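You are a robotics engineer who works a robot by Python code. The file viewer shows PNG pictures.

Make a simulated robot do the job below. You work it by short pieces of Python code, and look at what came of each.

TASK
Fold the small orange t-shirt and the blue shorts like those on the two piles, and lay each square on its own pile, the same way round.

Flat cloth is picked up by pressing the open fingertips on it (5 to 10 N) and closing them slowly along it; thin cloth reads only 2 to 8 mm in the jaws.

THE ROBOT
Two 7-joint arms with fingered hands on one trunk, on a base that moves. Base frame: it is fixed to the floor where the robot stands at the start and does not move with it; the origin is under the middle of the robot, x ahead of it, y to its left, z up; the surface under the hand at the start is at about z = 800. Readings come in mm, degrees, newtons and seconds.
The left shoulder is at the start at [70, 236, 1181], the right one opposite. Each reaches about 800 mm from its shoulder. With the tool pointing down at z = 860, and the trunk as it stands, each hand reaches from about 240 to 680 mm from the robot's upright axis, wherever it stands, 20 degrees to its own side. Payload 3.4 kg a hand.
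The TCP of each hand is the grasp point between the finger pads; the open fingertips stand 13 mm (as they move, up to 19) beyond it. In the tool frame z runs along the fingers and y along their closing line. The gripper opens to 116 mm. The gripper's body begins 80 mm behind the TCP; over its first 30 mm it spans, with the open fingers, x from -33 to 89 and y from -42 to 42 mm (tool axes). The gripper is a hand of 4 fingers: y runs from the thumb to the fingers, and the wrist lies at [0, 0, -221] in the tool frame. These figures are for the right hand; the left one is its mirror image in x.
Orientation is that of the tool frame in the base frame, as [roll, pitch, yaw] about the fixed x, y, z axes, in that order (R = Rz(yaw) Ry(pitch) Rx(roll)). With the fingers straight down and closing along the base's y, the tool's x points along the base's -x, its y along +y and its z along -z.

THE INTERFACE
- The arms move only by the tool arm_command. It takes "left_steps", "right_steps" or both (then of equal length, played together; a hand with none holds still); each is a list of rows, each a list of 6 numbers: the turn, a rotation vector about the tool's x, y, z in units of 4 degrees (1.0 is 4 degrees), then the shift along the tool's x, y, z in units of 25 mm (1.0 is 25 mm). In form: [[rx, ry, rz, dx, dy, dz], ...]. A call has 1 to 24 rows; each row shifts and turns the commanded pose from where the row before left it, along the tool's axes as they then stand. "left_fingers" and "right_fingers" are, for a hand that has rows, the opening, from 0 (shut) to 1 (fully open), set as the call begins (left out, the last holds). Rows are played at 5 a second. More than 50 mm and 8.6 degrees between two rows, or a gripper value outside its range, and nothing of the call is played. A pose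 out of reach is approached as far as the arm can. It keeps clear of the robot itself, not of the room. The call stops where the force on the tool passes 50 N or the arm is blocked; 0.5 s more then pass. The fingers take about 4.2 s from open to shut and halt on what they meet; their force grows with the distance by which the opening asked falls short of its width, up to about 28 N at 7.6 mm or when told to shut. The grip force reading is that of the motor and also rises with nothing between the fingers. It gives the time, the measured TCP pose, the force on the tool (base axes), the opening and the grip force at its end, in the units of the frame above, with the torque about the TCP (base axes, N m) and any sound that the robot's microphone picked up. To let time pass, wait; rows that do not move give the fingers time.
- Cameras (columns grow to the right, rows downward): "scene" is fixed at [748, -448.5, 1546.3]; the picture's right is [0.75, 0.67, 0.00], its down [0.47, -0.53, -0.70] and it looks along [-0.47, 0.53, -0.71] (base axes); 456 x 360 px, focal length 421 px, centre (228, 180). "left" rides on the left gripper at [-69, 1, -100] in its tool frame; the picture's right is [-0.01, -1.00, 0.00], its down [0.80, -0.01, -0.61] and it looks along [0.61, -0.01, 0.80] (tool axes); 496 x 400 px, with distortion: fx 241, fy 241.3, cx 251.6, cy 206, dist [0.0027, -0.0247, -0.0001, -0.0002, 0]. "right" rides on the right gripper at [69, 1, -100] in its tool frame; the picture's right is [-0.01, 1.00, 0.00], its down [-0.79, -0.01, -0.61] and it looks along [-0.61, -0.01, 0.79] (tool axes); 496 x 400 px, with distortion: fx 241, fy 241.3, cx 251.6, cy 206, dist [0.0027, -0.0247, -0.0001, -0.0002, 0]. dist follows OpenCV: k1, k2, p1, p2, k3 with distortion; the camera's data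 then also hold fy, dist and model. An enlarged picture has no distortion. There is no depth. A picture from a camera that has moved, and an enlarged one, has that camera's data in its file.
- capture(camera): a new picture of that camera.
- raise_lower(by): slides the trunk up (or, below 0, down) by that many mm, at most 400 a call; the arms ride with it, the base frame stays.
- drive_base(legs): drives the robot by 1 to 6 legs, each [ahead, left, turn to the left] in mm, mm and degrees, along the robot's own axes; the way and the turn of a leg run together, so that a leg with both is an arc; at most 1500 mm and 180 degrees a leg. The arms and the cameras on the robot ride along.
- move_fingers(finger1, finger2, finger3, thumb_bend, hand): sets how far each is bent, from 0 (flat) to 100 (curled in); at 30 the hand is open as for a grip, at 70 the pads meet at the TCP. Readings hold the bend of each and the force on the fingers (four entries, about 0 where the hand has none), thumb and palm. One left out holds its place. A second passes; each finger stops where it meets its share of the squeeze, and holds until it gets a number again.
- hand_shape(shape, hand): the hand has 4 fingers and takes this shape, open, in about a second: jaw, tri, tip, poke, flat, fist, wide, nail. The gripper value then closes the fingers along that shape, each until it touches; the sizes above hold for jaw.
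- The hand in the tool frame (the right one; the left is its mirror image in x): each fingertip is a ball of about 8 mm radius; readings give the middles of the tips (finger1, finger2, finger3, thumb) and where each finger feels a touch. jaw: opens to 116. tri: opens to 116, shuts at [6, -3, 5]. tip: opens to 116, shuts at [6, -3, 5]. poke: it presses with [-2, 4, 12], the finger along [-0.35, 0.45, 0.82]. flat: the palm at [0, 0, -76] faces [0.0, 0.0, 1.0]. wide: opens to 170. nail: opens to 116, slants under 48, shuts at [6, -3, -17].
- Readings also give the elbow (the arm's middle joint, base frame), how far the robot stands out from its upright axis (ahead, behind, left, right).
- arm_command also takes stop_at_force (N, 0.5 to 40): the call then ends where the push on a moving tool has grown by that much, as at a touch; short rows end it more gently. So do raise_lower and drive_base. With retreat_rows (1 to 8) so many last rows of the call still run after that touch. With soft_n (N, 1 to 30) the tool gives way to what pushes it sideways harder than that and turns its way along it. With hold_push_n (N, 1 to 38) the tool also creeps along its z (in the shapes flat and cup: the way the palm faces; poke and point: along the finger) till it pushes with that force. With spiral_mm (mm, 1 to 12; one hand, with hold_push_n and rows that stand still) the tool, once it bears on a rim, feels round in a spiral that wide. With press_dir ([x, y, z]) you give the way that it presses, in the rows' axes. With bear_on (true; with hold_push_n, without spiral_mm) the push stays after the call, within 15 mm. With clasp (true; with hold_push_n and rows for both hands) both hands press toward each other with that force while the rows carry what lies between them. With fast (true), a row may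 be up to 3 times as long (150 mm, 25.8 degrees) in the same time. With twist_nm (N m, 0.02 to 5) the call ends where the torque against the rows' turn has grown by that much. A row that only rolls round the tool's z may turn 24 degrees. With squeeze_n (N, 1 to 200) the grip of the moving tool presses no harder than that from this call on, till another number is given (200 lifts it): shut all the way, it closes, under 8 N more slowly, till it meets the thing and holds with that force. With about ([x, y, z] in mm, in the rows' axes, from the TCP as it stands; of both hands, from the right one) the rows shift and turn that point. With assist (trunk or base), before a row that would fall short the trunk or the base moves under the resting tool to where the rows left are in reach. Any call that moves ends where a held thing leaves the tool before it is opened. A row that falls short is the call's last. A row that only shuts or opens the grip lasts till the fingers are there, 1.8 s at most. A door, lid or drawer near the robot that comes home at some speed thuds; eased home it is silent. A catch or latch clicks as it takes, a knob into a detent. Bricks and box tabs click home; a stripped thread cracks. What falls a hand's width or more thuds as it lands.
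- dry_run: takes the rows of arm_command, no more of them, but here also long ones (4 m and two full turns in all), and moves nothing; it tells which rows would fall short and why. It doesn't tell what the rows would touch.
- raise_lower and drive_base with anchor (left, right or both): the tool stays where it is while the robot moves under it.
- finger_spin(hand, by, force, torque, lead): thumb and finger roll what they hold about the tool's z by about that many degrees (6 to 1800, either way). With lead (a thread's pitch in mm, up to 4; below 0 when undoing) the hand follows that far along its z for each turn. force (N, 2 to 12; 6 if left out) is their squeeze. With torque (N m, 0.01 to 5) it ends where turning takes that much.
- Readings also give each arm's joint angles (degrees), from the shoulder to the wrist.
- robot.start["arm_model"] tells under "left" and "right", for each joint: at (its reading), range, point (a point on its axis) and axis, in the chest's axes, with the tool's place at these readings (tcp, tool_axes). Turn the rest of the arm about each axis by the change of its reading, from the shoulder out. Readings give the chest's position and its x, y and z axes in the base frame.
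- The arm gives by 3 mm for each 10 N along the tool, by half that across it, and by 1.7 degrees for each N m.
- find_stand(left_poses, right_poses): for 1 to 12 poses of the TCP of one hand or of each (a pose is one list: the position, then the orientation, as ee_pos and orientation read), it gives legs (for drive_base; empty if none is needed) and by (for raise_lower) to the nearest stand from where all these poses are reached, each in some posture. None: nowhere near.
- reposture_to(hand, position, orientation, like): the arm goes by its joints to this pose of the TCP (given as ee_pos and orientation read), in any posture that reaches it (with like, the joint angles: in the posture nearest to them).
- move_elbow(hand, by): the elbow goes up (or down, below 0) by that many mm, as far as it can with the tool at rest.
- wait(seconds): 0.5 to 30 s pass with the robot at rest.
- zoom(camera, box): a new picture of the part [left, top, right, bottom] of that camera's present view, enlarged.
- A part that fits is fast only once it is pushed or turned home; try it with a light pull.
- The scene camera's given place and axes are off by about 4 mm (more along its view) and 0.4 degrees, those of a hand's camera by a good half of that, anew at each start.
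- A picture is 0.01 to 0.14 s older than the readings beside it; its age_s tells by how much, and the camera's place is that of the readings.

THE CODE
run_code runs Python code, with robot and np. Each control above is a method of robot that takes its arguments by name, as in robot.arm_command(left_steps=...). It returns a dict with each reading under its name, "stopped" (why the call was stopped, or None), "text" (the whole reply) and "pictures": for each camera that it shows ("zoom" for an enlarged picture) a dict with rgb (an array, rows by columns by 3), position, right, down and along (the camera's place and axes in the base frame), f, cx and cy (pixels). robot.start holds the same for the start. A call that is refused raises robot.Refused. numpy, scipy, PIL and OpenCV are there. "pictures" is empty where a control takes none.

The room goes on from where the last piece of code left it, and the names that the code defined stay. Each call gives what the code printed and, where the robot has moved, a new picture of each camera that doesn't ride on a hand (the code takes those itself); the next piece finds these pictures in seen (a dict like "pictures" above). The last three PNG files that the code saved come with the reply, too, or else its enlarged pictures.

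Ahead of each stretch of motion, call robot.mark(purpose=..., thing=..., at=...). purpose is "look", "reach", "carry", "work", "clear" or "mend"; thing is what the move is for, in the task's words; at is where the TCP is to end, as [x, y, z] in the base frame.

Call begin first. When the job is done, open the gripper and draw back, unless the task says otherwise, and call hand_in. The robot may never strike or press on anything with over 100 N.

Request:
begin()

```text
The code runs in /workdir/runs/start0.
time: 0.0
left_ee_pos: [310.8, 346.2, 1102.8]
left_orientation: [-180.0, -0.2, 180.0]
left_wrist_force: [0.0, 0.0, 0.0]
left_moment: [0.0, 0.0, 0.0]
left_gripper_width: 115.9
left_finger_force: 0.0
left_shape: jaw
left_bend: [30.0, 30.0, 30.0, 30.0]
left_finger forces: [0.1, 0.1, 0.0, 0.1, 0.0, 0.0]
left_fingertips: [[-19.1, 66.3, 4.8], [18.8, 66.5, 5.3], [18.9, -65.1, 4.7], [-19.1, -65.5, 4.9]]
left_joint angles: [30.9, 109.1, -6.9, 129.5, -61.1, 98.1, -54.8]
left_elbow: [50.0, 496.0, 1269.0]
right_ee_pos: [481.3, 40.8, 1085.1]
right_orientation: [-180.0, 0.0, 179.9]
right_wrist_force: [0.0, 0.0, 0.0]
right_moment: [0.0, 0.0, 0.0]
right_gripper_width: 115.9
right_finger_force: 0.0
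right_shape: jaw
right_bend: [30.0, 30.0, 30.0, 30.0]
right_finger forces: [0.0, 0.0, 0.1, 0.1, 0.0, 0.1]
right_fingertips: [[19.1, 66.5, 5.3], [-19.6, 66.3, 4.4], [-19.4, -65.4, 4.8], [19.5, -65.8, 5.0]]
right_joint angles: [127.7, -1.8, -119.6, 68.9, -43.5, 80.6, 146.6]
right_elbow: [294.0, -203.0, 1336.0]
trunk travel left (down, up): [-687.0, 253.0]
robot x, y, heading: [2.3, 2.7, -0.0]
stands out: [530.0, 260.0, 570.0, 300.0]
chest position: [2.5, 1.9, 1180.4]
chest axes: [[1.0, -0.0001, -0.0021], [0.0001, 1.0, -0.0016], [0.0021, 0.0016, 1.0]]
at 0 s; pictures: scene
```

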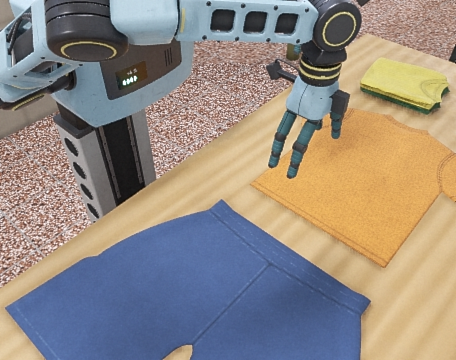

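```python
from PIL import Image
import json
print(robot.start.keys())
print(robot.start['arm_model'])
def save(p,name,scale=1):
    im=Image.fromarray(np.asarray(p['rgb']).astype(np.uint8))
    if scale!=1: im=im.resize((int(im.width*scale),int(im.height*scale)),Image.LANCZOS)
    im.save(name)
P0={}
for c in ['scene','left','right']:
    r=robot.capture(camera=c)
    p=r['pictures'][c];P0[c]=p
    print(c,{k:v for k,v in p.items() if k!='rgb'})
    save(p,c+'.png',2)
```

```text
dict_keys(['stopped', 'text', 'time', 'left_ee_pos', 'left_orientation', 'left_wrist_force', 'left_moment', 'left_gripper_width', 'left_finger_force', 'left_shape', 'left_bend', 'left_finger forces', 'left_fingertips', 'left_joint angles', 'left_elbow', 'right_ee_pos', 'right_orientation', 'right_wrist_force', 'right_moment', 'right_gripper_width', 'right_finger_force', 'right_shape', 'right_bend', 'right_finger forces', 'right_fingertips', 'right_joint angles', 'right_elbow', 'trunk travel left (down, up)', 'robot x, y, heading', 'stands out', 'chest position', 'chest axes', 'pictures', 'arm_model'])
{'left': {'at': [30.94, 109.13, -6.91, 129.47, -61.07, 98.12, -54.82], 'range': [[-66.0, 170.0], [-23.0, 147.0], [-147.0, 147.0], [2.0, 144.0], [-164.0, 164.0], [-115.0, 115.0], [-172.0, 172.0]], 'point': [[67.5, 167.3, 0.5], [67.5, 234.2, 0.6], [53.6, 311.7, 23.8], [47.3, 493.6, 89.7], [138.7, 459.8, 117.2], [305.7, 342.1, 146.2], [305.8, 342.2, 91.2]], 'axis': [[0.0, -1.0, -0.0016], [0.8566, -0.0008, 0.5159], [0.1691, -0.9443, -0.2823], [0.3808, 0.3268, -0.865], [-0.8092, 0.5704, -0.1408], [0.5758, 0.8176, 0.003], [-0.0014, -0.0027, 1.0]], 'slides': [False, False, False, False, False, False, False], 'tcp': [306.0, 342.7, -75.2], 'tool_axes': [[-1.0, -0.0004, -0.0014], [-0.0004, 1.0, 0.0027], [0.0014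, 0.0027, -1.0]]}, 'right': {'at': [127.7, -1.8, -119.62, 68.94, -43.51, 80.59, 146.56], 'range': [[-66.0, 170.0], [-23.0, 147.0], [-147.0, 147.0], [2.0, 144.0], [-164.0, 164.0], [-115.0, 115.0], [-172.0, 172.0]], 'point': [[67.5, -171.1, 0.0], [67.5, -238.0, -0.1], [132.3, -235.5, 50.2], [291.5, -204.7, 155.9], [362.8, -133.0, 161.1], [475.6, 36.8, 128.4], [475.8, 36.9, 73.4]], 'axis': [[0.0, -1.0, -0.0016], [0.6132, 0.0012, -0.7899], [0.7895, 0.0305, 0.613], [-0.5454, 0.493, 0.6779], [0.5464, 0.8224, -0.1585], [-0.8332, 0.553, -0.0026], [0.0049, 0.0028, -1.0]], 'slides': [False, False, False, False, False, False, False], 'tcp': [476.6, 37.4, -93.1], 'tool_axes': [[-1.0, 0.0024, -0.0049], [0.0024, 1.0, 0.0028], [0.0049, 0.0028, -1.0]]}}
scene {'position': array([ 748. , -448.5, 1546.3]), 'right': array([0.7463, 0.6656, 0.    ]), 'down': array([ 0.4724, -0.5297, -0.7045]), 'along': array([-0.4689,  0.5258, -0.7097]), 'f': 421.0, 'cx': 228.0, 'cy': 180.0, 'age_s': 0.027}
left {'position': array([ 380.7,  347.2, 1203.2]), 'right': array([ 8.5e-03, -1.0e+00,  7.0e-04]), 'down': array([-0.7935, -0.0063,  0.6085]), 'along': array([-0.6085, -0.0057, -0.7935]), 'f': 241.0, 'cx': 251.6, 'cy': 206.0, 'fy': 241.3, 'dist': array([ 0.0027, -0.0247, -0.0001, -0.0002,  0.    ]), 'model': 'radial', 'age_s': 0.019}
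right {'position': array([ 411.9,   41.5, 1185.8]), 'right': array([ 1.250e-02,  9.999e-01, -8.000e-04]), 'down': array([ 0.794 , -0.0094,  0.6078]), 'along': array([ 0.6078, -0.0082, -0.7941]), 'f': 241.0, 'cx': 251.6, 'cy': 206.0, 'fy': 241.3, 'dist': array([ 0.0027, -0.0247, -0.0001, -0.0002,  0.    ]), 'model': 'radial', 'age_s': 0.025}
at 0 s; pictures: scene.png, left.png, right.png
```

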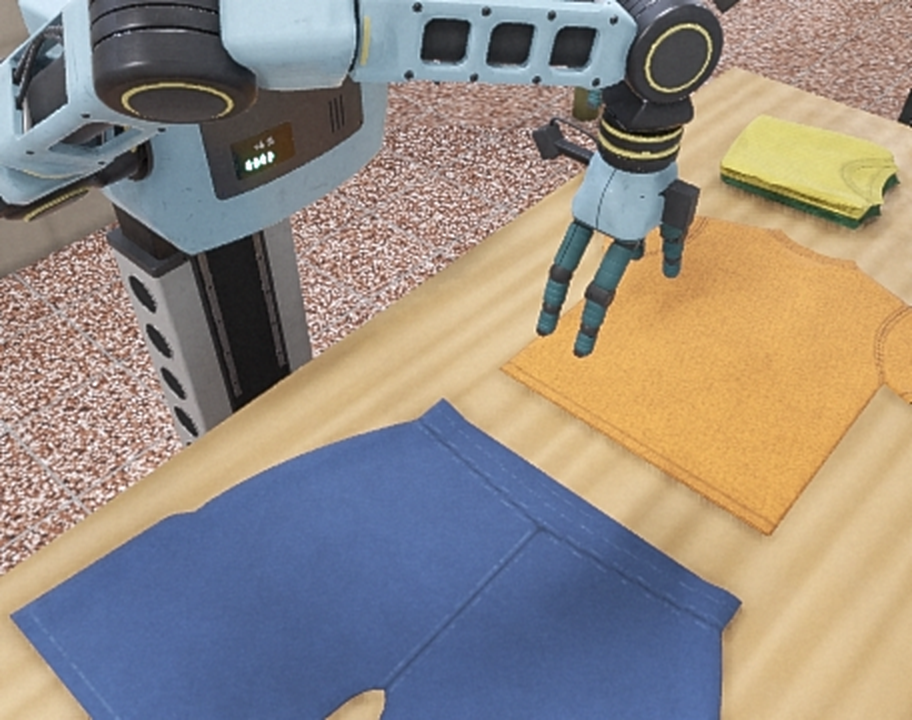

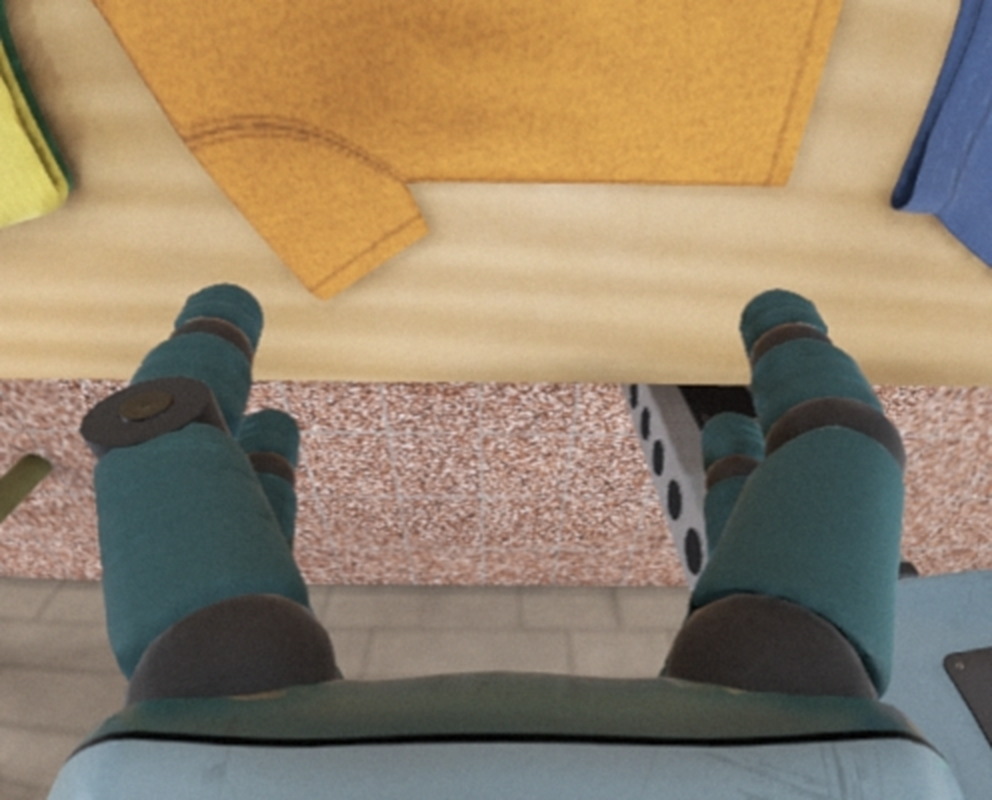

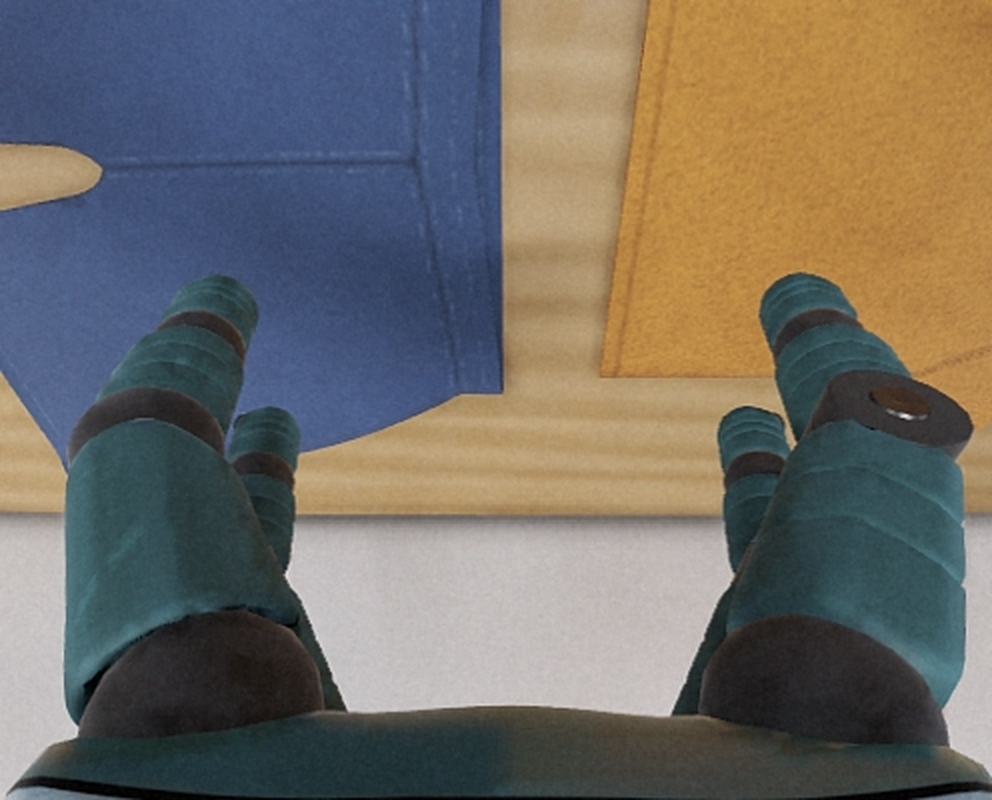

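```python
import cv2
from scipy.spatial.transform import Rotation as Rot
def proj(p,X):
    X=np.asarray(X,float); d=X-np.asarray(p['position'])
    x=d@np.asarray(p['right']);y=d@np.asarray(p['down']);z=d@np.asarray(p['along'])
    z=np.where(z<1,np.nan,z)
    x=x/z;y=y/z
    if p.get('dist') is not None:
        k1,k2,p1,p2,k3=p['dist'];r2=x*x+y*y
        f=1+k1*r2+k2*r2*r2+k3*r2**3
        f=np.where(r2>2.6,np.nan,f)
        x,y=x*f+2*p1*x*y+p2*(r2+2*x*x), y*f+p1*(r2+2*y*y)+2*p2*x*y
    return np.stack([p['cx']+p['f']*x,p['cy']+p.get('fy',p['f'])*y],-1)
def ray(p,u,v):
    x=(u-p['cx'])/p['f'];y=(v-p['cy'])/p.get('fy',p['f'])
    if p.get('dist') is not None:
        K=np.array([[p['f'],0,p['cx']],[0,p['fy'],p['cy']],[0,0,1]])
        x,y=cv2.undistortPoints(np.array([[[u,v]]],float),K,np.asarray(p['dist']))[0,0]
    return np.asarray(p['along'])+x*np.asarray(p['right'])+y*np.asarray(p['down'])
def bp(p,u,v,z=800):
    d=ray(p,u,v);o=np.asarray(p['position']);return o+d*(z-o[2])/d[2]
def ortho(p,x0=150,x1=950,y0=-800,y1=800,z=800,s=1.0,grid=100):
    # picture: up = +x, left = +y
    ys=y1-(np.arange(int((y1-y0)*s))+.5)/s; xs=x1-(np.arange(int((x1-x0)*s))+.5)/s
    Y,X=np.meshgrid(ys,xs)
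    uv=proj(p,np.stack([X,Y,np.full_like(X,z)],-1))
    uv=np.nan_to_num(uv,nan=-100).astype(np.float32)-0.5
    im=cv2.remap(np.asarray(p['rgb']).astype(np.uint8),uv[...,0],uv[...,1],cv2.INTER_CUBIC)
    im=np.ascontiguousarray(im)
    if grid:
        ov=im.copy()
        for x in range(int(np.ceil(x0/grid))*grid,int(x1)+1,grid):
            r=int((x1-x)*s);cv2.line(ov,(0,r),(im.shape[1],r),(255,255,255),1)
        for y in range(int(np.ceil(y0/grid))*grid,int(y1)+1,grid):
            c=int((y1-y)*s);cv2.line(ov,(c,0),(c,im.shape[0]),(255,255,255),1)
        im=cv2.addWeighted(ov,0.35,im,0.65,0)
        for x in range(int(np.ceil(x0/grid))*grid,int(x1)+1,grid):
            r=int((x1-x)*s);cv2.putText(im,str(x),(2,r-2),0,0.4,(255,0,0),1)
        for y in range(int(np.ceil(y0/grid))*grid,int(y1)+1,grid):
            c=int((y1-y)*s);cv2.putText(im,str(y),(c+2,12),0,0.4,(255,0,0),1)
    return im
def sv(im,name): Image.fromarray(im).save(name)
sv(ortho(P0['scene'],100,1000,-700,1000,s=0.8),'o_scene.png')
a=ortho(P0['left'],100,1000,-700,1000,s=0.8);b=ortho(P0['right'],100,1000,-700,1000,s=0.8)
sv(np.vstack([a,b]),'o_hands.png')
z=robot.zoom(camera='scene',box=[350,45,456,129]);Z0=z['pictures']['zoom'];print({k:v for k,v in Z0.items() if k!='rgb'},Z0['rgb'].shape)
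save(Z0,'z.png',2)
```

```text
{'position': array([ 748. , -448.5, 1546.3]), 'right': array([0.7463, 0.6656, 0.    ]), 'down': array([ 0.4724, -0.5297, -0.7045]), 'along': array([-0.4689,  0.5258, -0.7097]), 'f': 1804.5, 'cx': -521.1, 'cy': 578.6, 'age_s': 0.027} (360, 456, 3)
at 0 s; pictures: o_scene.png, o_hands.png, z.png
```

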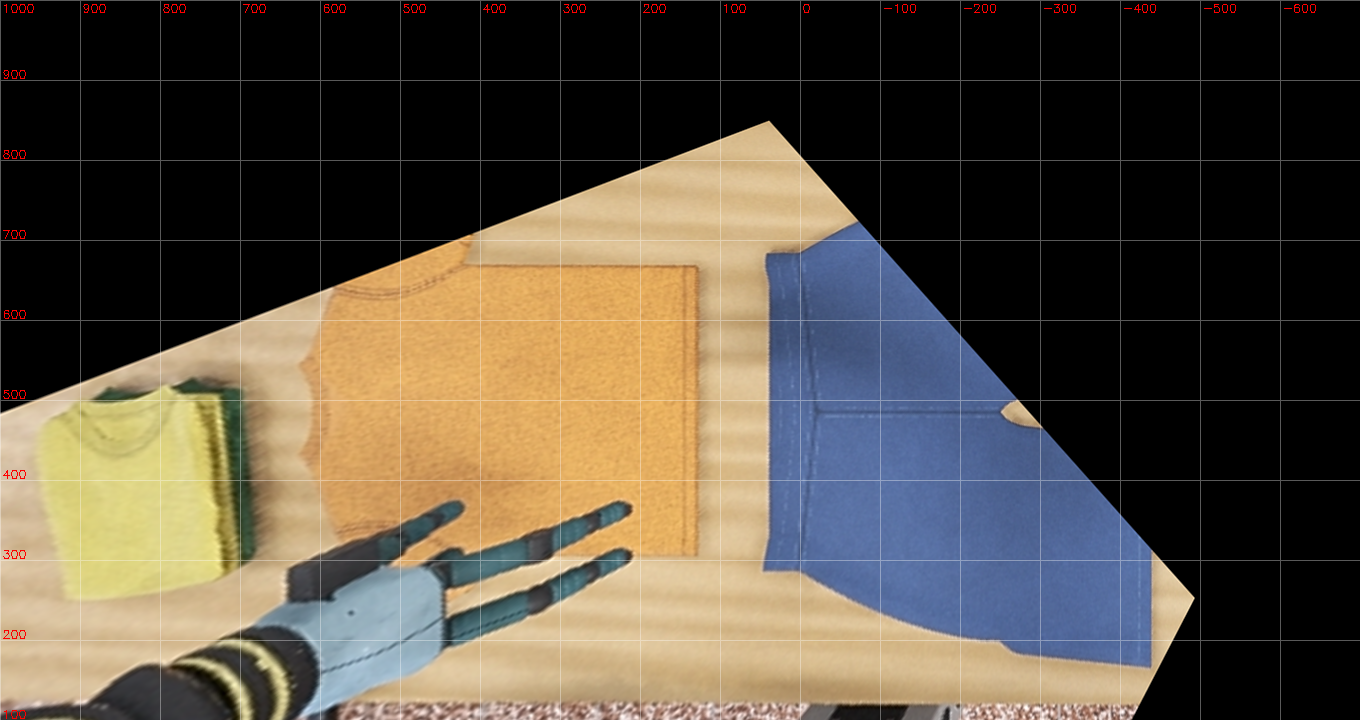

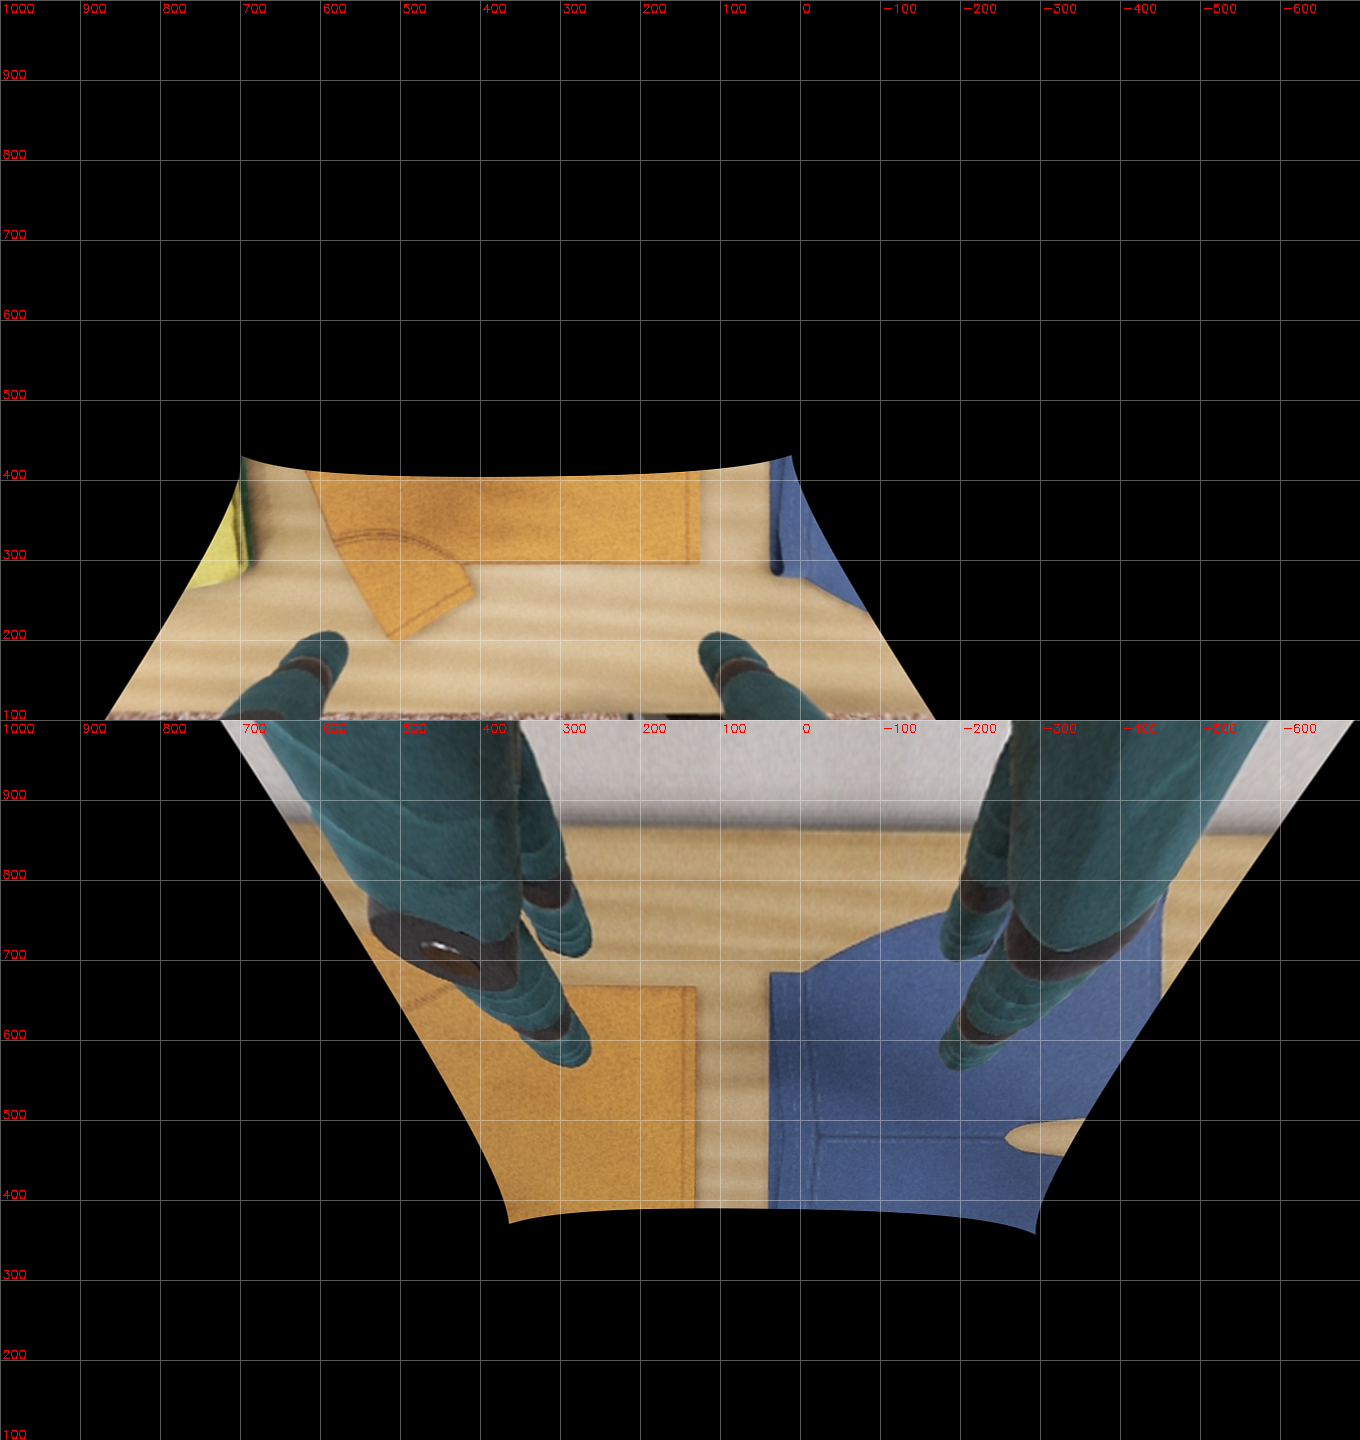

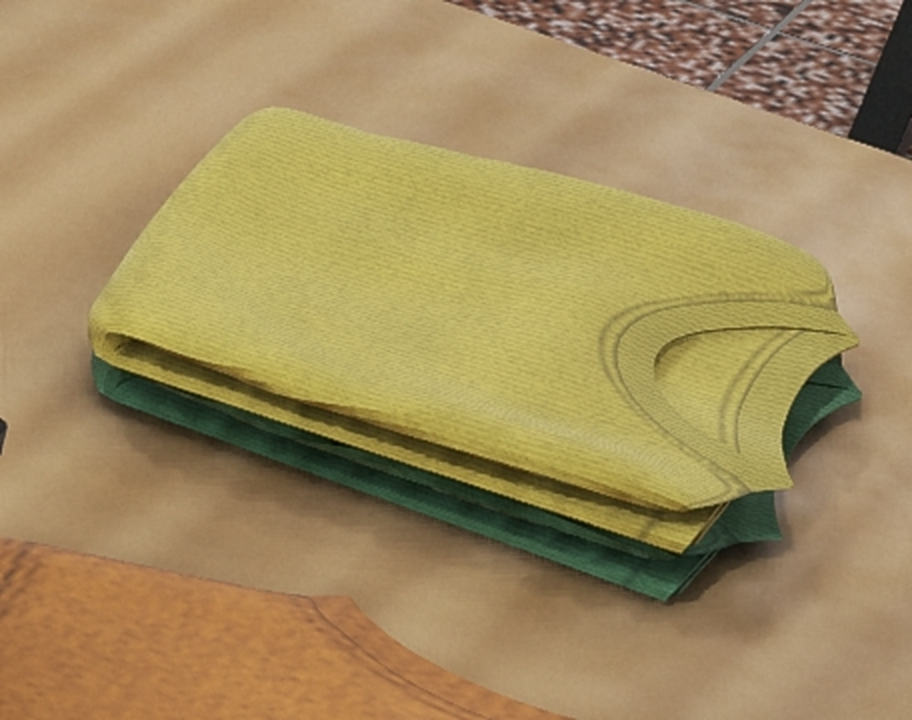

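```python
def zoom(cam,box,name=None,sc=2):
    p=robot.zoom(camera=cam,box=box)['pictures']['zoom']
    if name: save(p,name,sc)
    return p
Z1=zoom('scene',[400,70,456,114],'z1.png')
Z2=zoom('left',[0,0,130,130],'z2.png')
Z3=zoom('scene',[20,60,240,234],'z3.png')
```

```text
at 0 s; pictures: z1.png, z2.png, z3.png
```

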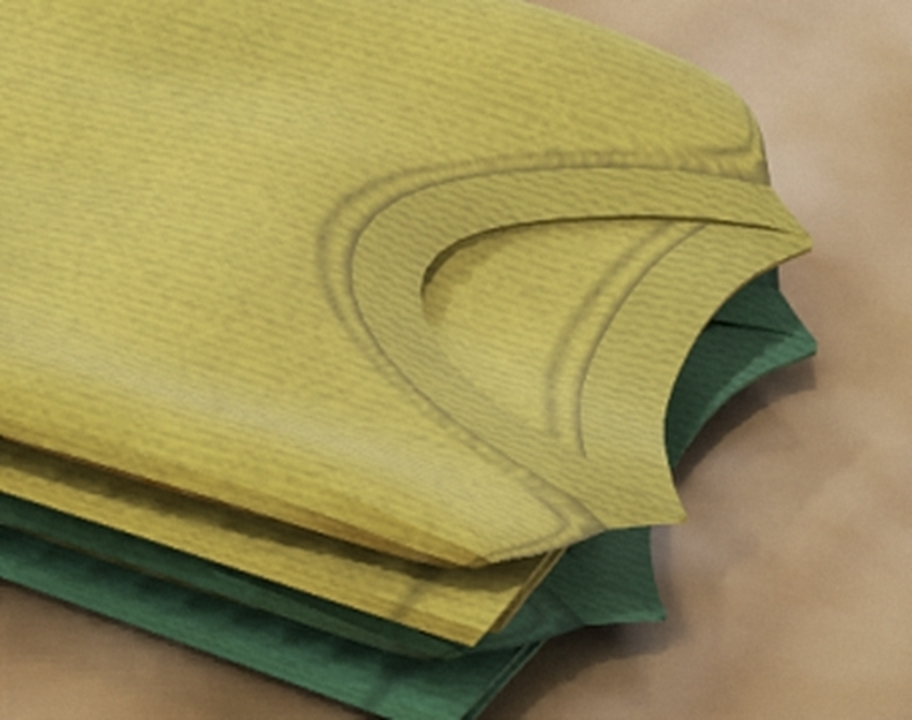

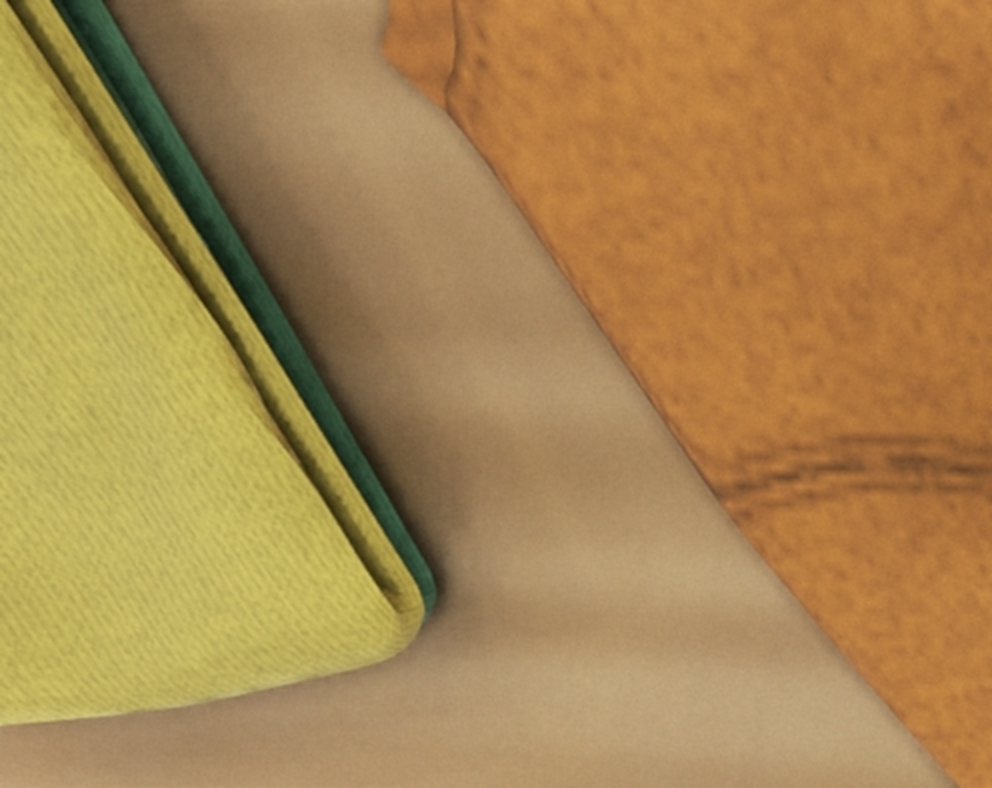

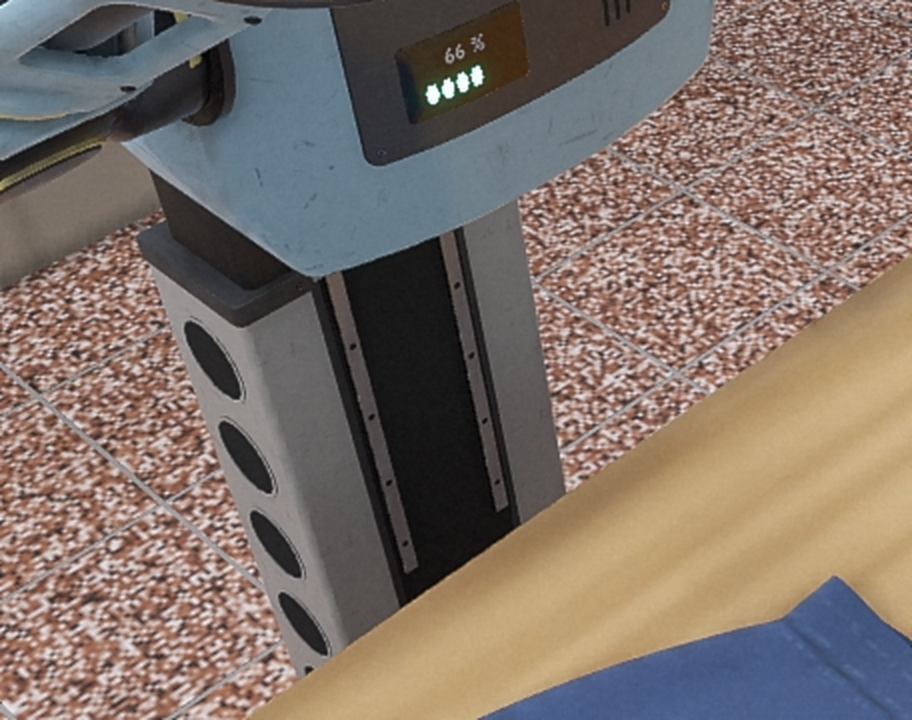

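```python
np.set_printoptions(precision=1,suppress=True,linewidth=160)
def az(p,u,v):
    d=ray(p,u/2,v/2);return d[1]/d[0]
for a,b in [((245,335),(335,650)),((520,200),(565,490))]: print(az(Z3,*a),az(Z3,*b))
s1=az(Z3,335,650);s2=az(Z3,565,490)
dx=(2*2+2*448.5)/(s1+s2);print('column front x',748+dx,'halfw',-448.5+s2*dx-2)
def tri(obs):
    A=np.zeros((3,3));b=np.zeros(3)
    for p,u,v in obs:
        d=ray(p,u,v);d/=np.linalg.norm(d);M=np.eye(3)-np.outer(d,d);A+=M;b+=M@p['position']
    X=np.linalg.solve(A,b)
    return X,[np.round(proj(p,X)-[u,v],1) for p,u,v in obs]
print('inner fold',tri([(Z0,108/2,337/2),(Z2,395/2,605/2)]))
print('collar tip',bp(Z2,383/2,55/2),bp(Z0,352/2,598/2))
for n,(u,v),z in [('green hem corner',(670,602),800),('green fold corner',(100,393),803),('yel hem',(683,553),820),('yel collar R',(790,488),830),('yel collar L',(858,345),830),('yel far corner',(275,108),835),('yel near corner',(90,330),830),('yel sh L',(830,280),830),('yel sh R',(688,508),830),('green collar R',(780,540),810),('green collar L',(860,398),810)]:
    print(n,bp(Z0,u/2,v/2,z))
AM=robot.start['arm_model']
def fk(h,q,chest=None,full=False):
    m=AM[h];R=np.eye(3);t=np.zeros(3);pts=[]
    for i in range(7):
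        a=np.array(m['axis'][i]);a=a/np.linalg.norm(a);pt=np.array(m['point'][i])
        pts.append(R@pt+t)
        Ri=Rot.from_rotvec(a*np.radians(q[i]-m['at'][i])).as_matrix()
        t=t+R@(pt-Ri@pt);R=R@Ri
    c=np.array(chest if chest is not None else [2.5,1.9,1180.4])
    P=R@np.array(m['tcp'])+t+c;T=R@np.array(m['tool_axes']).T
    return (P,T,np.array(pts)+c) if full else (P,T)
print(fk('left',AM['left']['at'],full=True))
print(fk('left',[0,0,0,0,0,0,0],full=True));print(fk('right',[0,0,0,0,0,0,0],full=True))
```

```text
-0.4368464326826883 -0.42576512611949696
-0.6978642744132989 -0.6934282131155728
column front x -57.044104904879646 halfw 107.74029514341646
inner fold (array([297.6, 686.5, 818. ]), [array([-4. ,  0.3]), array([-5.4, -3.9])])
collar tip [421.3 629.6 800. ] [432.6 626.5 800. ]
green hem corner [515.3 697.1 800. ]
green fold corner [306.8 676.8 803. ]
yel hem [513.3 696.2 820. ]
yel collar R [528.3 741.4 830. ]
yel collar L [511.1 845.2 830. ]
yel far corner [277.7 851.5 835. ]
yel near corner [299.8 670.  830. ]
yel sh L [486.5 881.5 830. ]
yel sh R [507.1 706.7 830. ]
green collar R [532.  741.7 810. ]
green collar L [518.6 847.1 810. ]
(array([ 308.5,  344.6, 1105.2]), array([[-1., -0.,  0.],
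       [-0.,  1.,  0.],
       [-0.,  0., -1.]]), array([[  70. ,  169.2, 1180.9],
       [  70. ,  236.1, 1181. ],
       [  56.1,  313.6, 1204.2],
       [  49.8,  495.5, 1270.1],
       [ 141.2,  461.7, 1297.6],
       [ 308.2,  344. , 1326.6],
       [ 308.3,  344.1, 1271.6]]))
(array([ 71.8, 237.5, 382.6]), array([[-0.,  1.,  0.],
       [ 1.,  0.,  0.],
       [ 0.,  0., -1.]]), array([[  70. ,  169.2, 1180.9],
       [  70. ,  236.1, 1181. ],
       [  70.2,  236.3, 1098.9],
       [  99.2,  236.6,  907.5],
       [  70.8,  236.7,  810.4],
       [  71.3,  237.1,  604. ],
       [  71.4,  237.2,  549. ]]))
(array([  71.9, -234.8,  381.7]), array([[ 0.,  1.,  0.],
       [ 1., -0.,  0.],
       [ 0.,  0., -1.]]), array([[  70. , -169.2, 1180.4],
       [  70. , -236.1, 1180.3],
       [  70.2, -236. , 1098.2],
       [  99.3, -235.7,  906.9],
       [  70.8, -235.5,  809.7],
       [  71.3, -235.1,  603.2],
       [  71.5, -235.1,  548.2]]))
at 0 s; pictures: none, as the robot has not moved
```

```python
print('table left end',bp(Z0,440/2,0),bp(Z0,911/2,157/2), bp(P0['scene'],735/2,70/2))
Z4=zoom('scene',[250,0,400,118],'z1.png')
Z5=zoom('left',[0,170,150,330],'z2.png')
Z6=zoom('left',[290,170,496,340],'z3.png')
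print(bp(P0['left'],20,232,0),bp(P0['left'],250,293,0),bp(P0['scene'],293,58,0))
```

```text
table left end [ 263.8 1046.2  800. ] [ 463.8 1049.8  800. ] [ 133.9 1035.6  800. ]
[-784.5 1959.5    0. ] [-1494.5   344.4     0. ] [-752.5 1943.6    0. ]
at 0 s; pictures: z1.png, z2.png, z3.png
```

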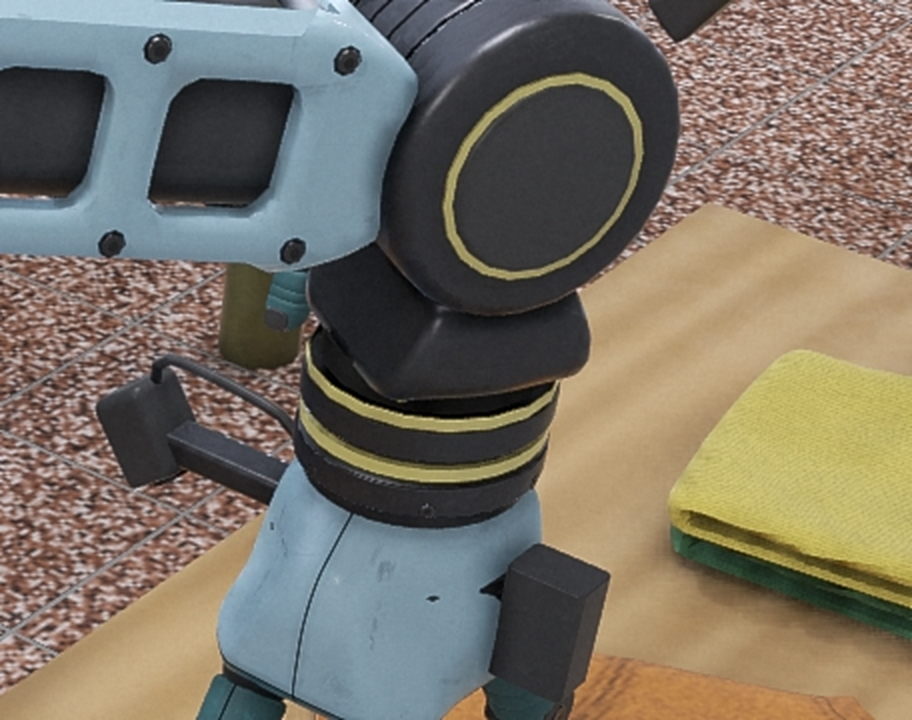

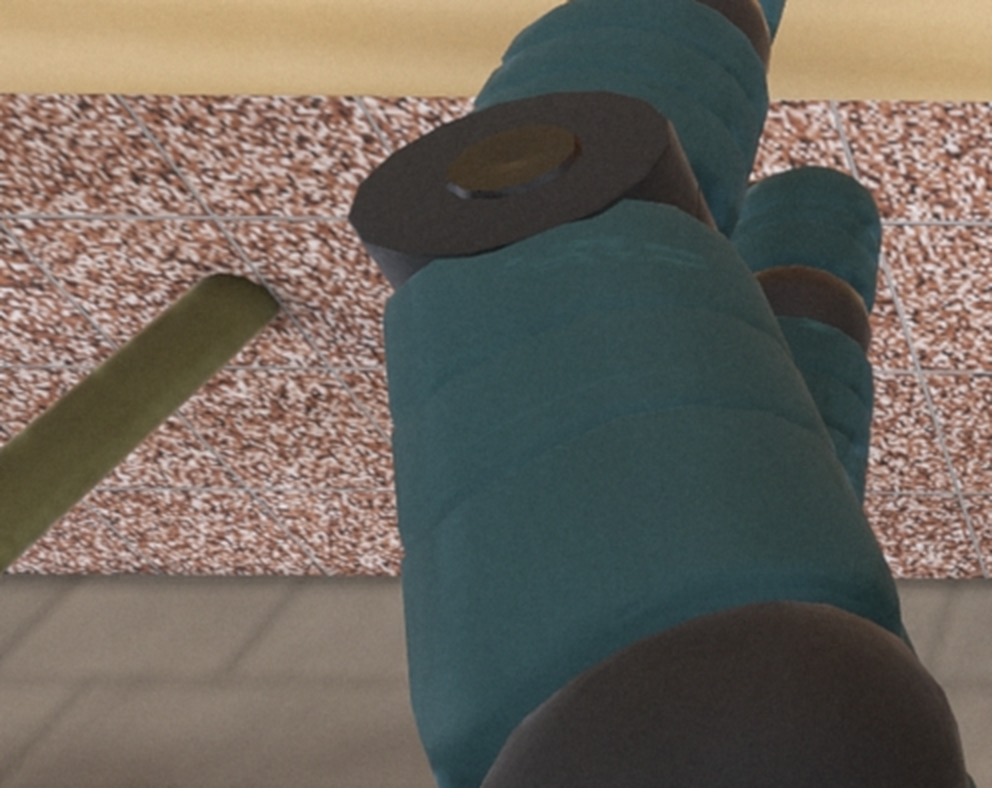

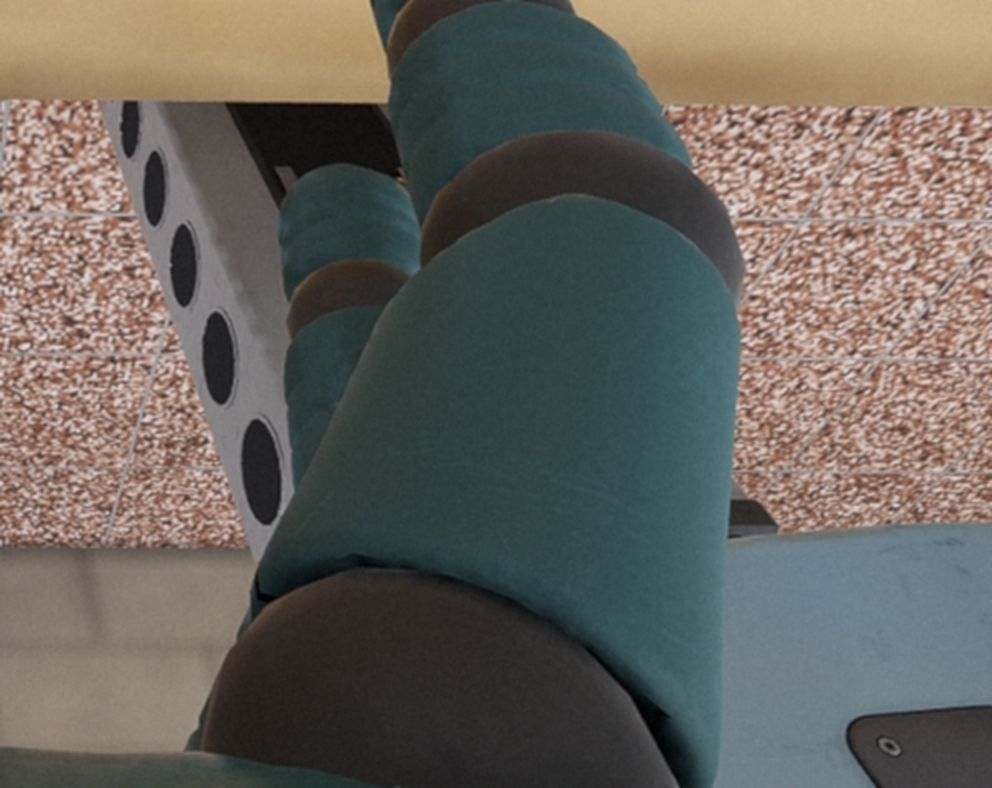

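```python
ZL=zoom('left',[40,0,260,177]);ZL2=zoom('left',[280,0,496,174]);ZR=zoom('right',[220,60,440,237]);ZS=zoom('scene',[236,90,456,264])
sv(np.hstack([ortho(ZL,180,420,380,680,s=2.5,grid=50),ortho(ZL2,180,420,0,200,s=2.5,grid=50)]),'z1.png')
sv(ortho(ZR,520,760,-50,400,s=2.5,grid=50),'z2.png')
sv(ortho(ZS,250,750,80,680,s=2,grid=50),'z3.png')
```

```text
at 0 s; pictures: z1.png, z2.png, z3.png
```

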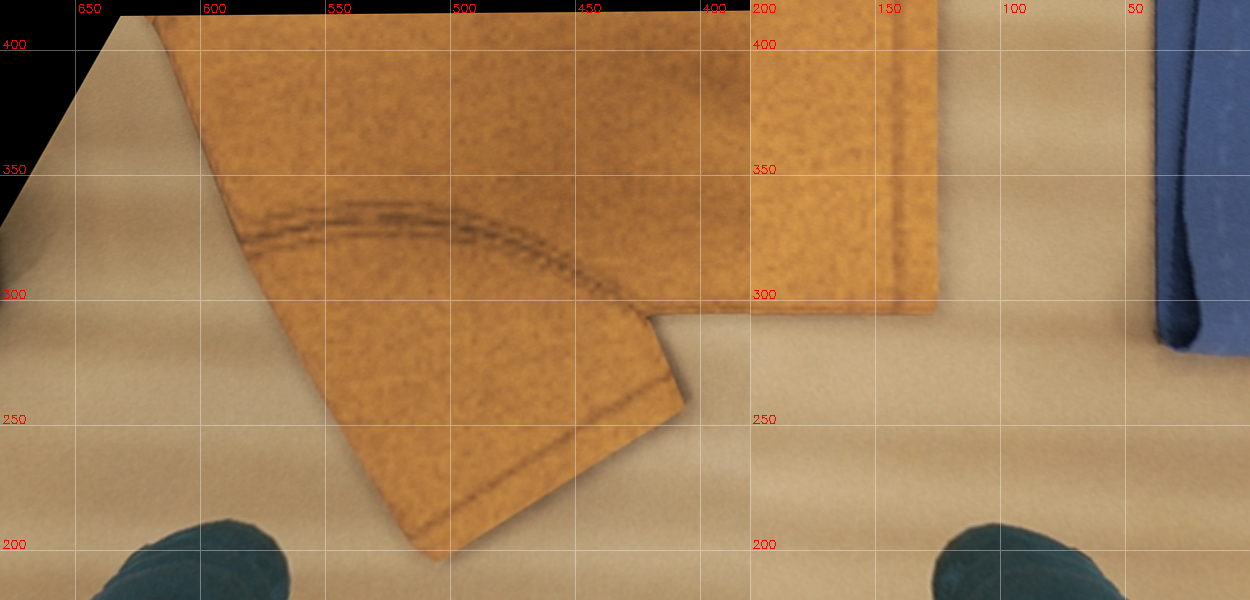

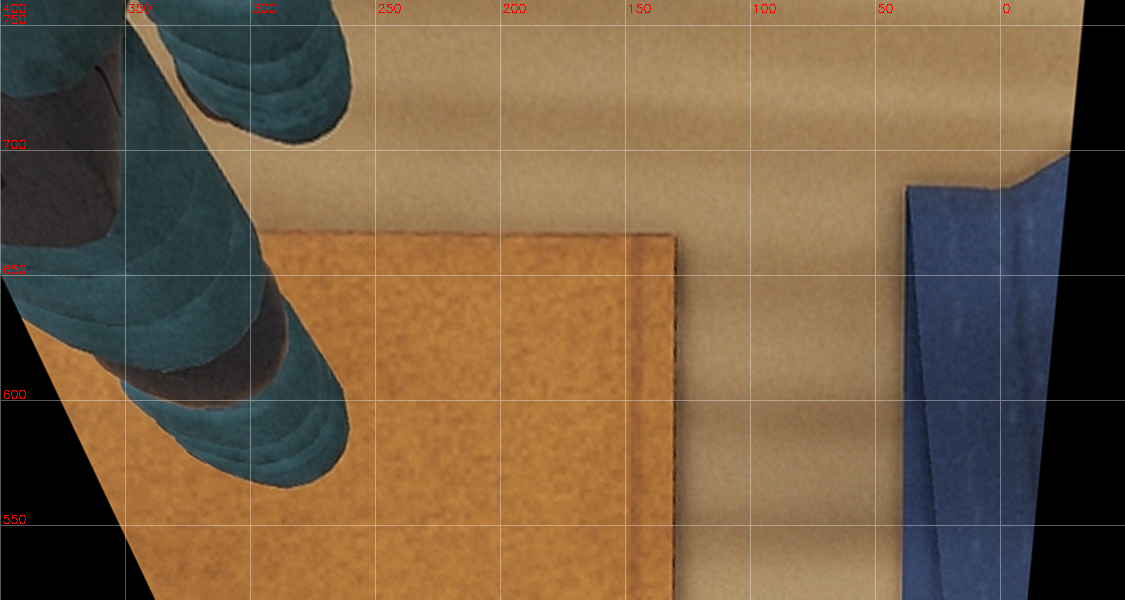

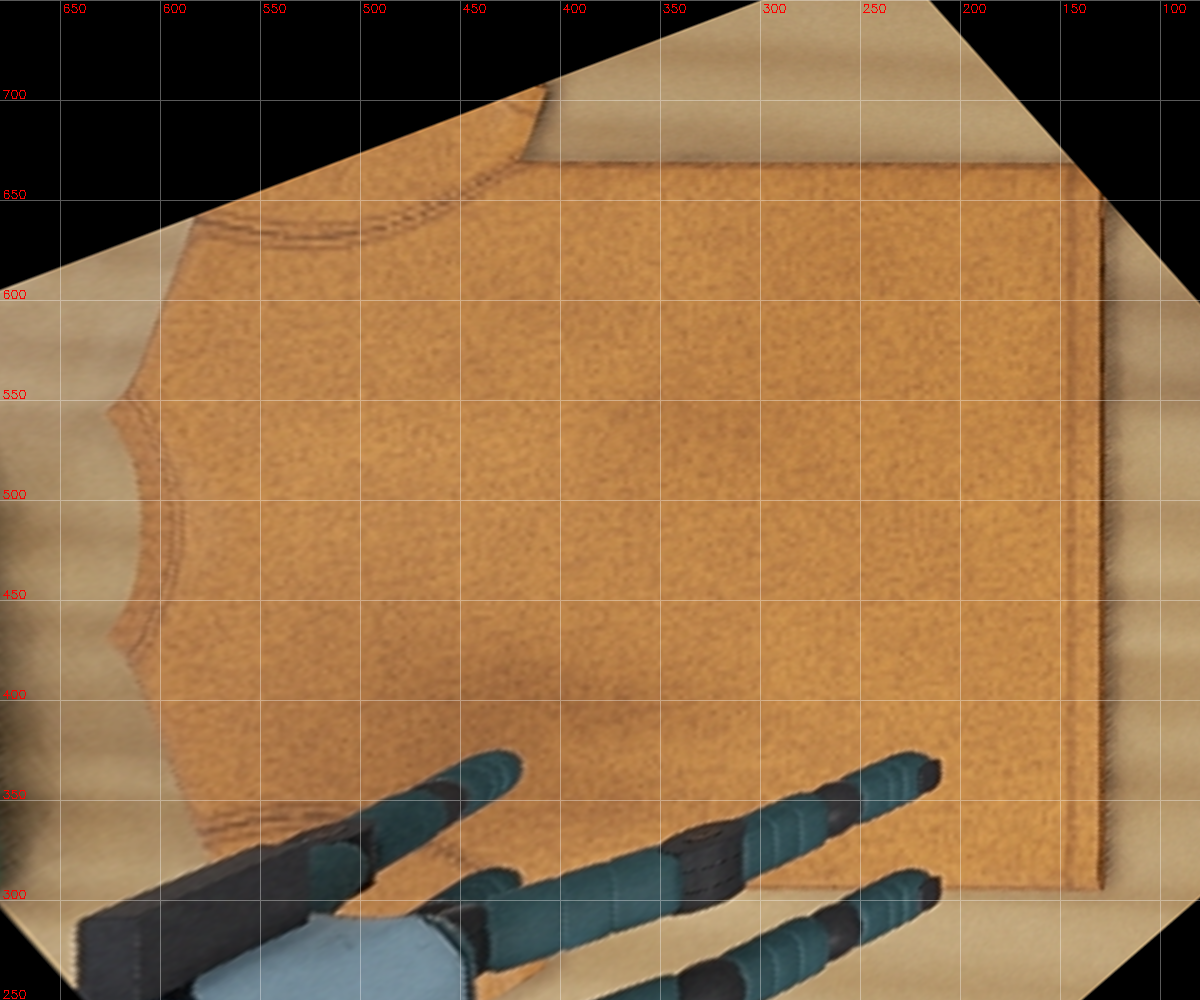

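```python
from scipy.interpolate import CubicSpline, PchipInterpolator
from scipy.spatial.transform import RotationSpline, Slerp
ST=dict(robot.start)
def upd(r):
    global ST
    for k,v in r.items():
        if k not in('pictures',): ST[k]=v
    return r
def cur(h): return np.array(ST[h+'_ee_pos'],float),Rot.from_euler('xyz',ST[h+'_orientation'],degrees=True)
R0=Rot.from_matrix(np.diag([-1.,1,-1]))
def Rz(a): return Rot.from_euler('z',a,degrees=True)
def Rax(ax,a): ax=np.array(ax,float);return Rot.from_rotvec(ax/np.linalg.norm(ax)*np.radians(a))
def Rd(psi): return Rz(psi)*R0
def rows_of(poses,start):
    p,R=start;out=[]
    for q,Q in poses:
        q=np.array(q,float)
        out.append([float(v) for v in np.r_[np.degrees((R.inv()*Q).as_rotvec())/4,R.inv().apply(q-p)/25]]);p,R=q,Q
    return out
def ease(n,a=0.3):
    t=(np.arange(n)+.5)/n;v=np.minimum(1,np.minimum(t,1-t)/a+0.15);return np.cumsum(v)/v.sum()
def path(start,wps,n,ts=None,a=0.3):
    W=[start]+[(np.array(p,float),R) for p,R in wps]
    P=np.array([w[0] for w in W])
    if ts is None:
        d=np.linalg.norm(np.diff(P,axis=0),axis=1)+np.array([np.degrees((W[i][1].inv()*W[i+1][1]).magnitude())*2 for i in range(len(W)-1)])+1e-3
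        ts=np.r_[0,np.cumsum(d)]/d.sum()
    s=np.clip(ease(n,a),0,1)
    pp=PchipInterpolator(ts,P)(s)
    RR=Slerp(ts,Rot.concatenate([w[1] for w in W]))(np.clip(s,0,ts[-1]))
    return [(pp[i],RR[i]) for i in range(n)]
def show(r):
    upd(r)
    print('t',r['time'],'stopped',r['stopped'],'base',r.get('robot x, y, heading'),'chest',r.get('chest position'))
    for h in('left','right'):
        print(' ',h,r[h+'_ee_pos'],r[h+'_orientation'],'F',r[h+'_wrist_force'],'w',r[h+'_gripper_width'],'gf',r[h+'_finger_force'],'q',r[h+'_joint angles'])
    import re
    for l in r['text'].split('\n'):
        if not re.match(r'^(time|left_|right_|trunk travel|robot x|stands out|chest )',l): print('   >',l)
    return r
def go(L=None,R=None,lf=None,rf=None,**kw):
    a=dict(kw)
    if L is not None: a['left_steps']=rows_of(L,cur('left'))
    if R is not None: a['right_steps']=rows_of(R,cur('right'))
    if lf is not None:a['left_fingers']=lf
    if rf is not None:a['right_fingers']=rf
    return show(robot.arm_command(**a))
def dry(L=None,R=None,off=(0,0,0)):
    a={};off=np.array(off,float)
    if L is not None: a['left_steps']=rows_of([(np.array(p)-off,Q) for p,Q in L],cur('left'))
    if R is not None: a['right_steps']=rows_of([(np.array(p)-off,Q) for p,Q in R],cur('right'))
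    r=robot.dry_run(**a);print(r['text']);return r
for off in [(0,320,0),(40,320,0),(60,300,60)]:
    print(off)
    L=[((235,488,870),Rd(121.5)),((235,488,813),Rd(121.5)),((389,488,940),Rax((1,0,0),25)*Rd(90)),((523,498,825),Rd(58.5)),((523,498,825),Rax((0,1,0),20)*Rd(58.5))]
    R=[((319,161,870),Rd(90)),((319,161,813),Rd(90)),((389,161,865),Rd(90)),((435,161,825),Rd(90)),((435,161,825),Rax((0,1,0),30)*Rd(90))]
    r=dry(L,R,off)
print(r.keys())
```

```text
(0, 320, 0)
left hand would fall short: row 1, 2, 3, 4, 5 (row 1: joint 4 at its end (1 is at the shoulder); short by 209.0 mm and 83.0 degrees; another posture of the arm reaches the last pose; with assist the robot looks for a place from which the rows are in reach)
left fingertips at the last pose, as now bent (base frame): [[477.0, 228.0, 837.0], [458.0, 195.0, 844.0], [564.0, 127.0, 805.0], [583.0, 159.0, 799.0]]
right fingertips at the last pose, as now bent (base frame): [[374.0, -179.0, 854.0], [374.0, -141.0, 854.0], [489.0, -141.0, 788.0], [489.0, -179.0, 788.0]]
(40, 320, 0)
left hand would fall short: row 1, 2, 3, 4, 5 (row 1: joint 4 at its end (1 is at the shoulder); short by 233.0 mm and 89.0 degrees; another posture of the arm reaches the last pose; with assist the robot looks for a place from which the rows are in reach)
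left fingertips at the last pose, as now bent (base frame): [[437.0, 228.0, 837.0], [418.0, 195.0, 844.0], [524.0, 127.0, 805.0], [543.0, 159.0, 799.0]]
right fingertips at the last pose, as now bent (base frame): [[334.0, -179.0, 854.0], [334.0, -141.0, 854.0], [449.0, -141.0, 788.0], [449.0, -179.0, 788.0]]
(60, 300, 60)
left hand would fall short: row 1, 2, 3, 4, 5 (row 1: joint 4 at its end (1 is at the shoulder); short by 277.0 mm and 93.0 degrees; another posture of the arm reaches the last pose; with assist the robot looks for a place from which the rows are in reach)
left fingertips at the last pose, as now bent (base frame): [[417.0, 248.0, 777.0], [398.0, 215.0, 784.0], [504.0, 147.0, 745.0], [523.0, 179.0, 739.0]]
right fingertips at the last pose, as now bent (base frame): [[314.0, -159.0, 794.0], [314.0, -121.0, 794.0], [429.0, -121.0, 728.0], [429.0, -159.0, 728.0]]
dict_keys(['stopped', 'text', 'left hand would fall short', 'left fingertips at the last pose, as now bent (base frame)', 'right fingertips at the last pose, as now bent (base frame)', 'pictures'])
at 0 s; pictures: scene
```

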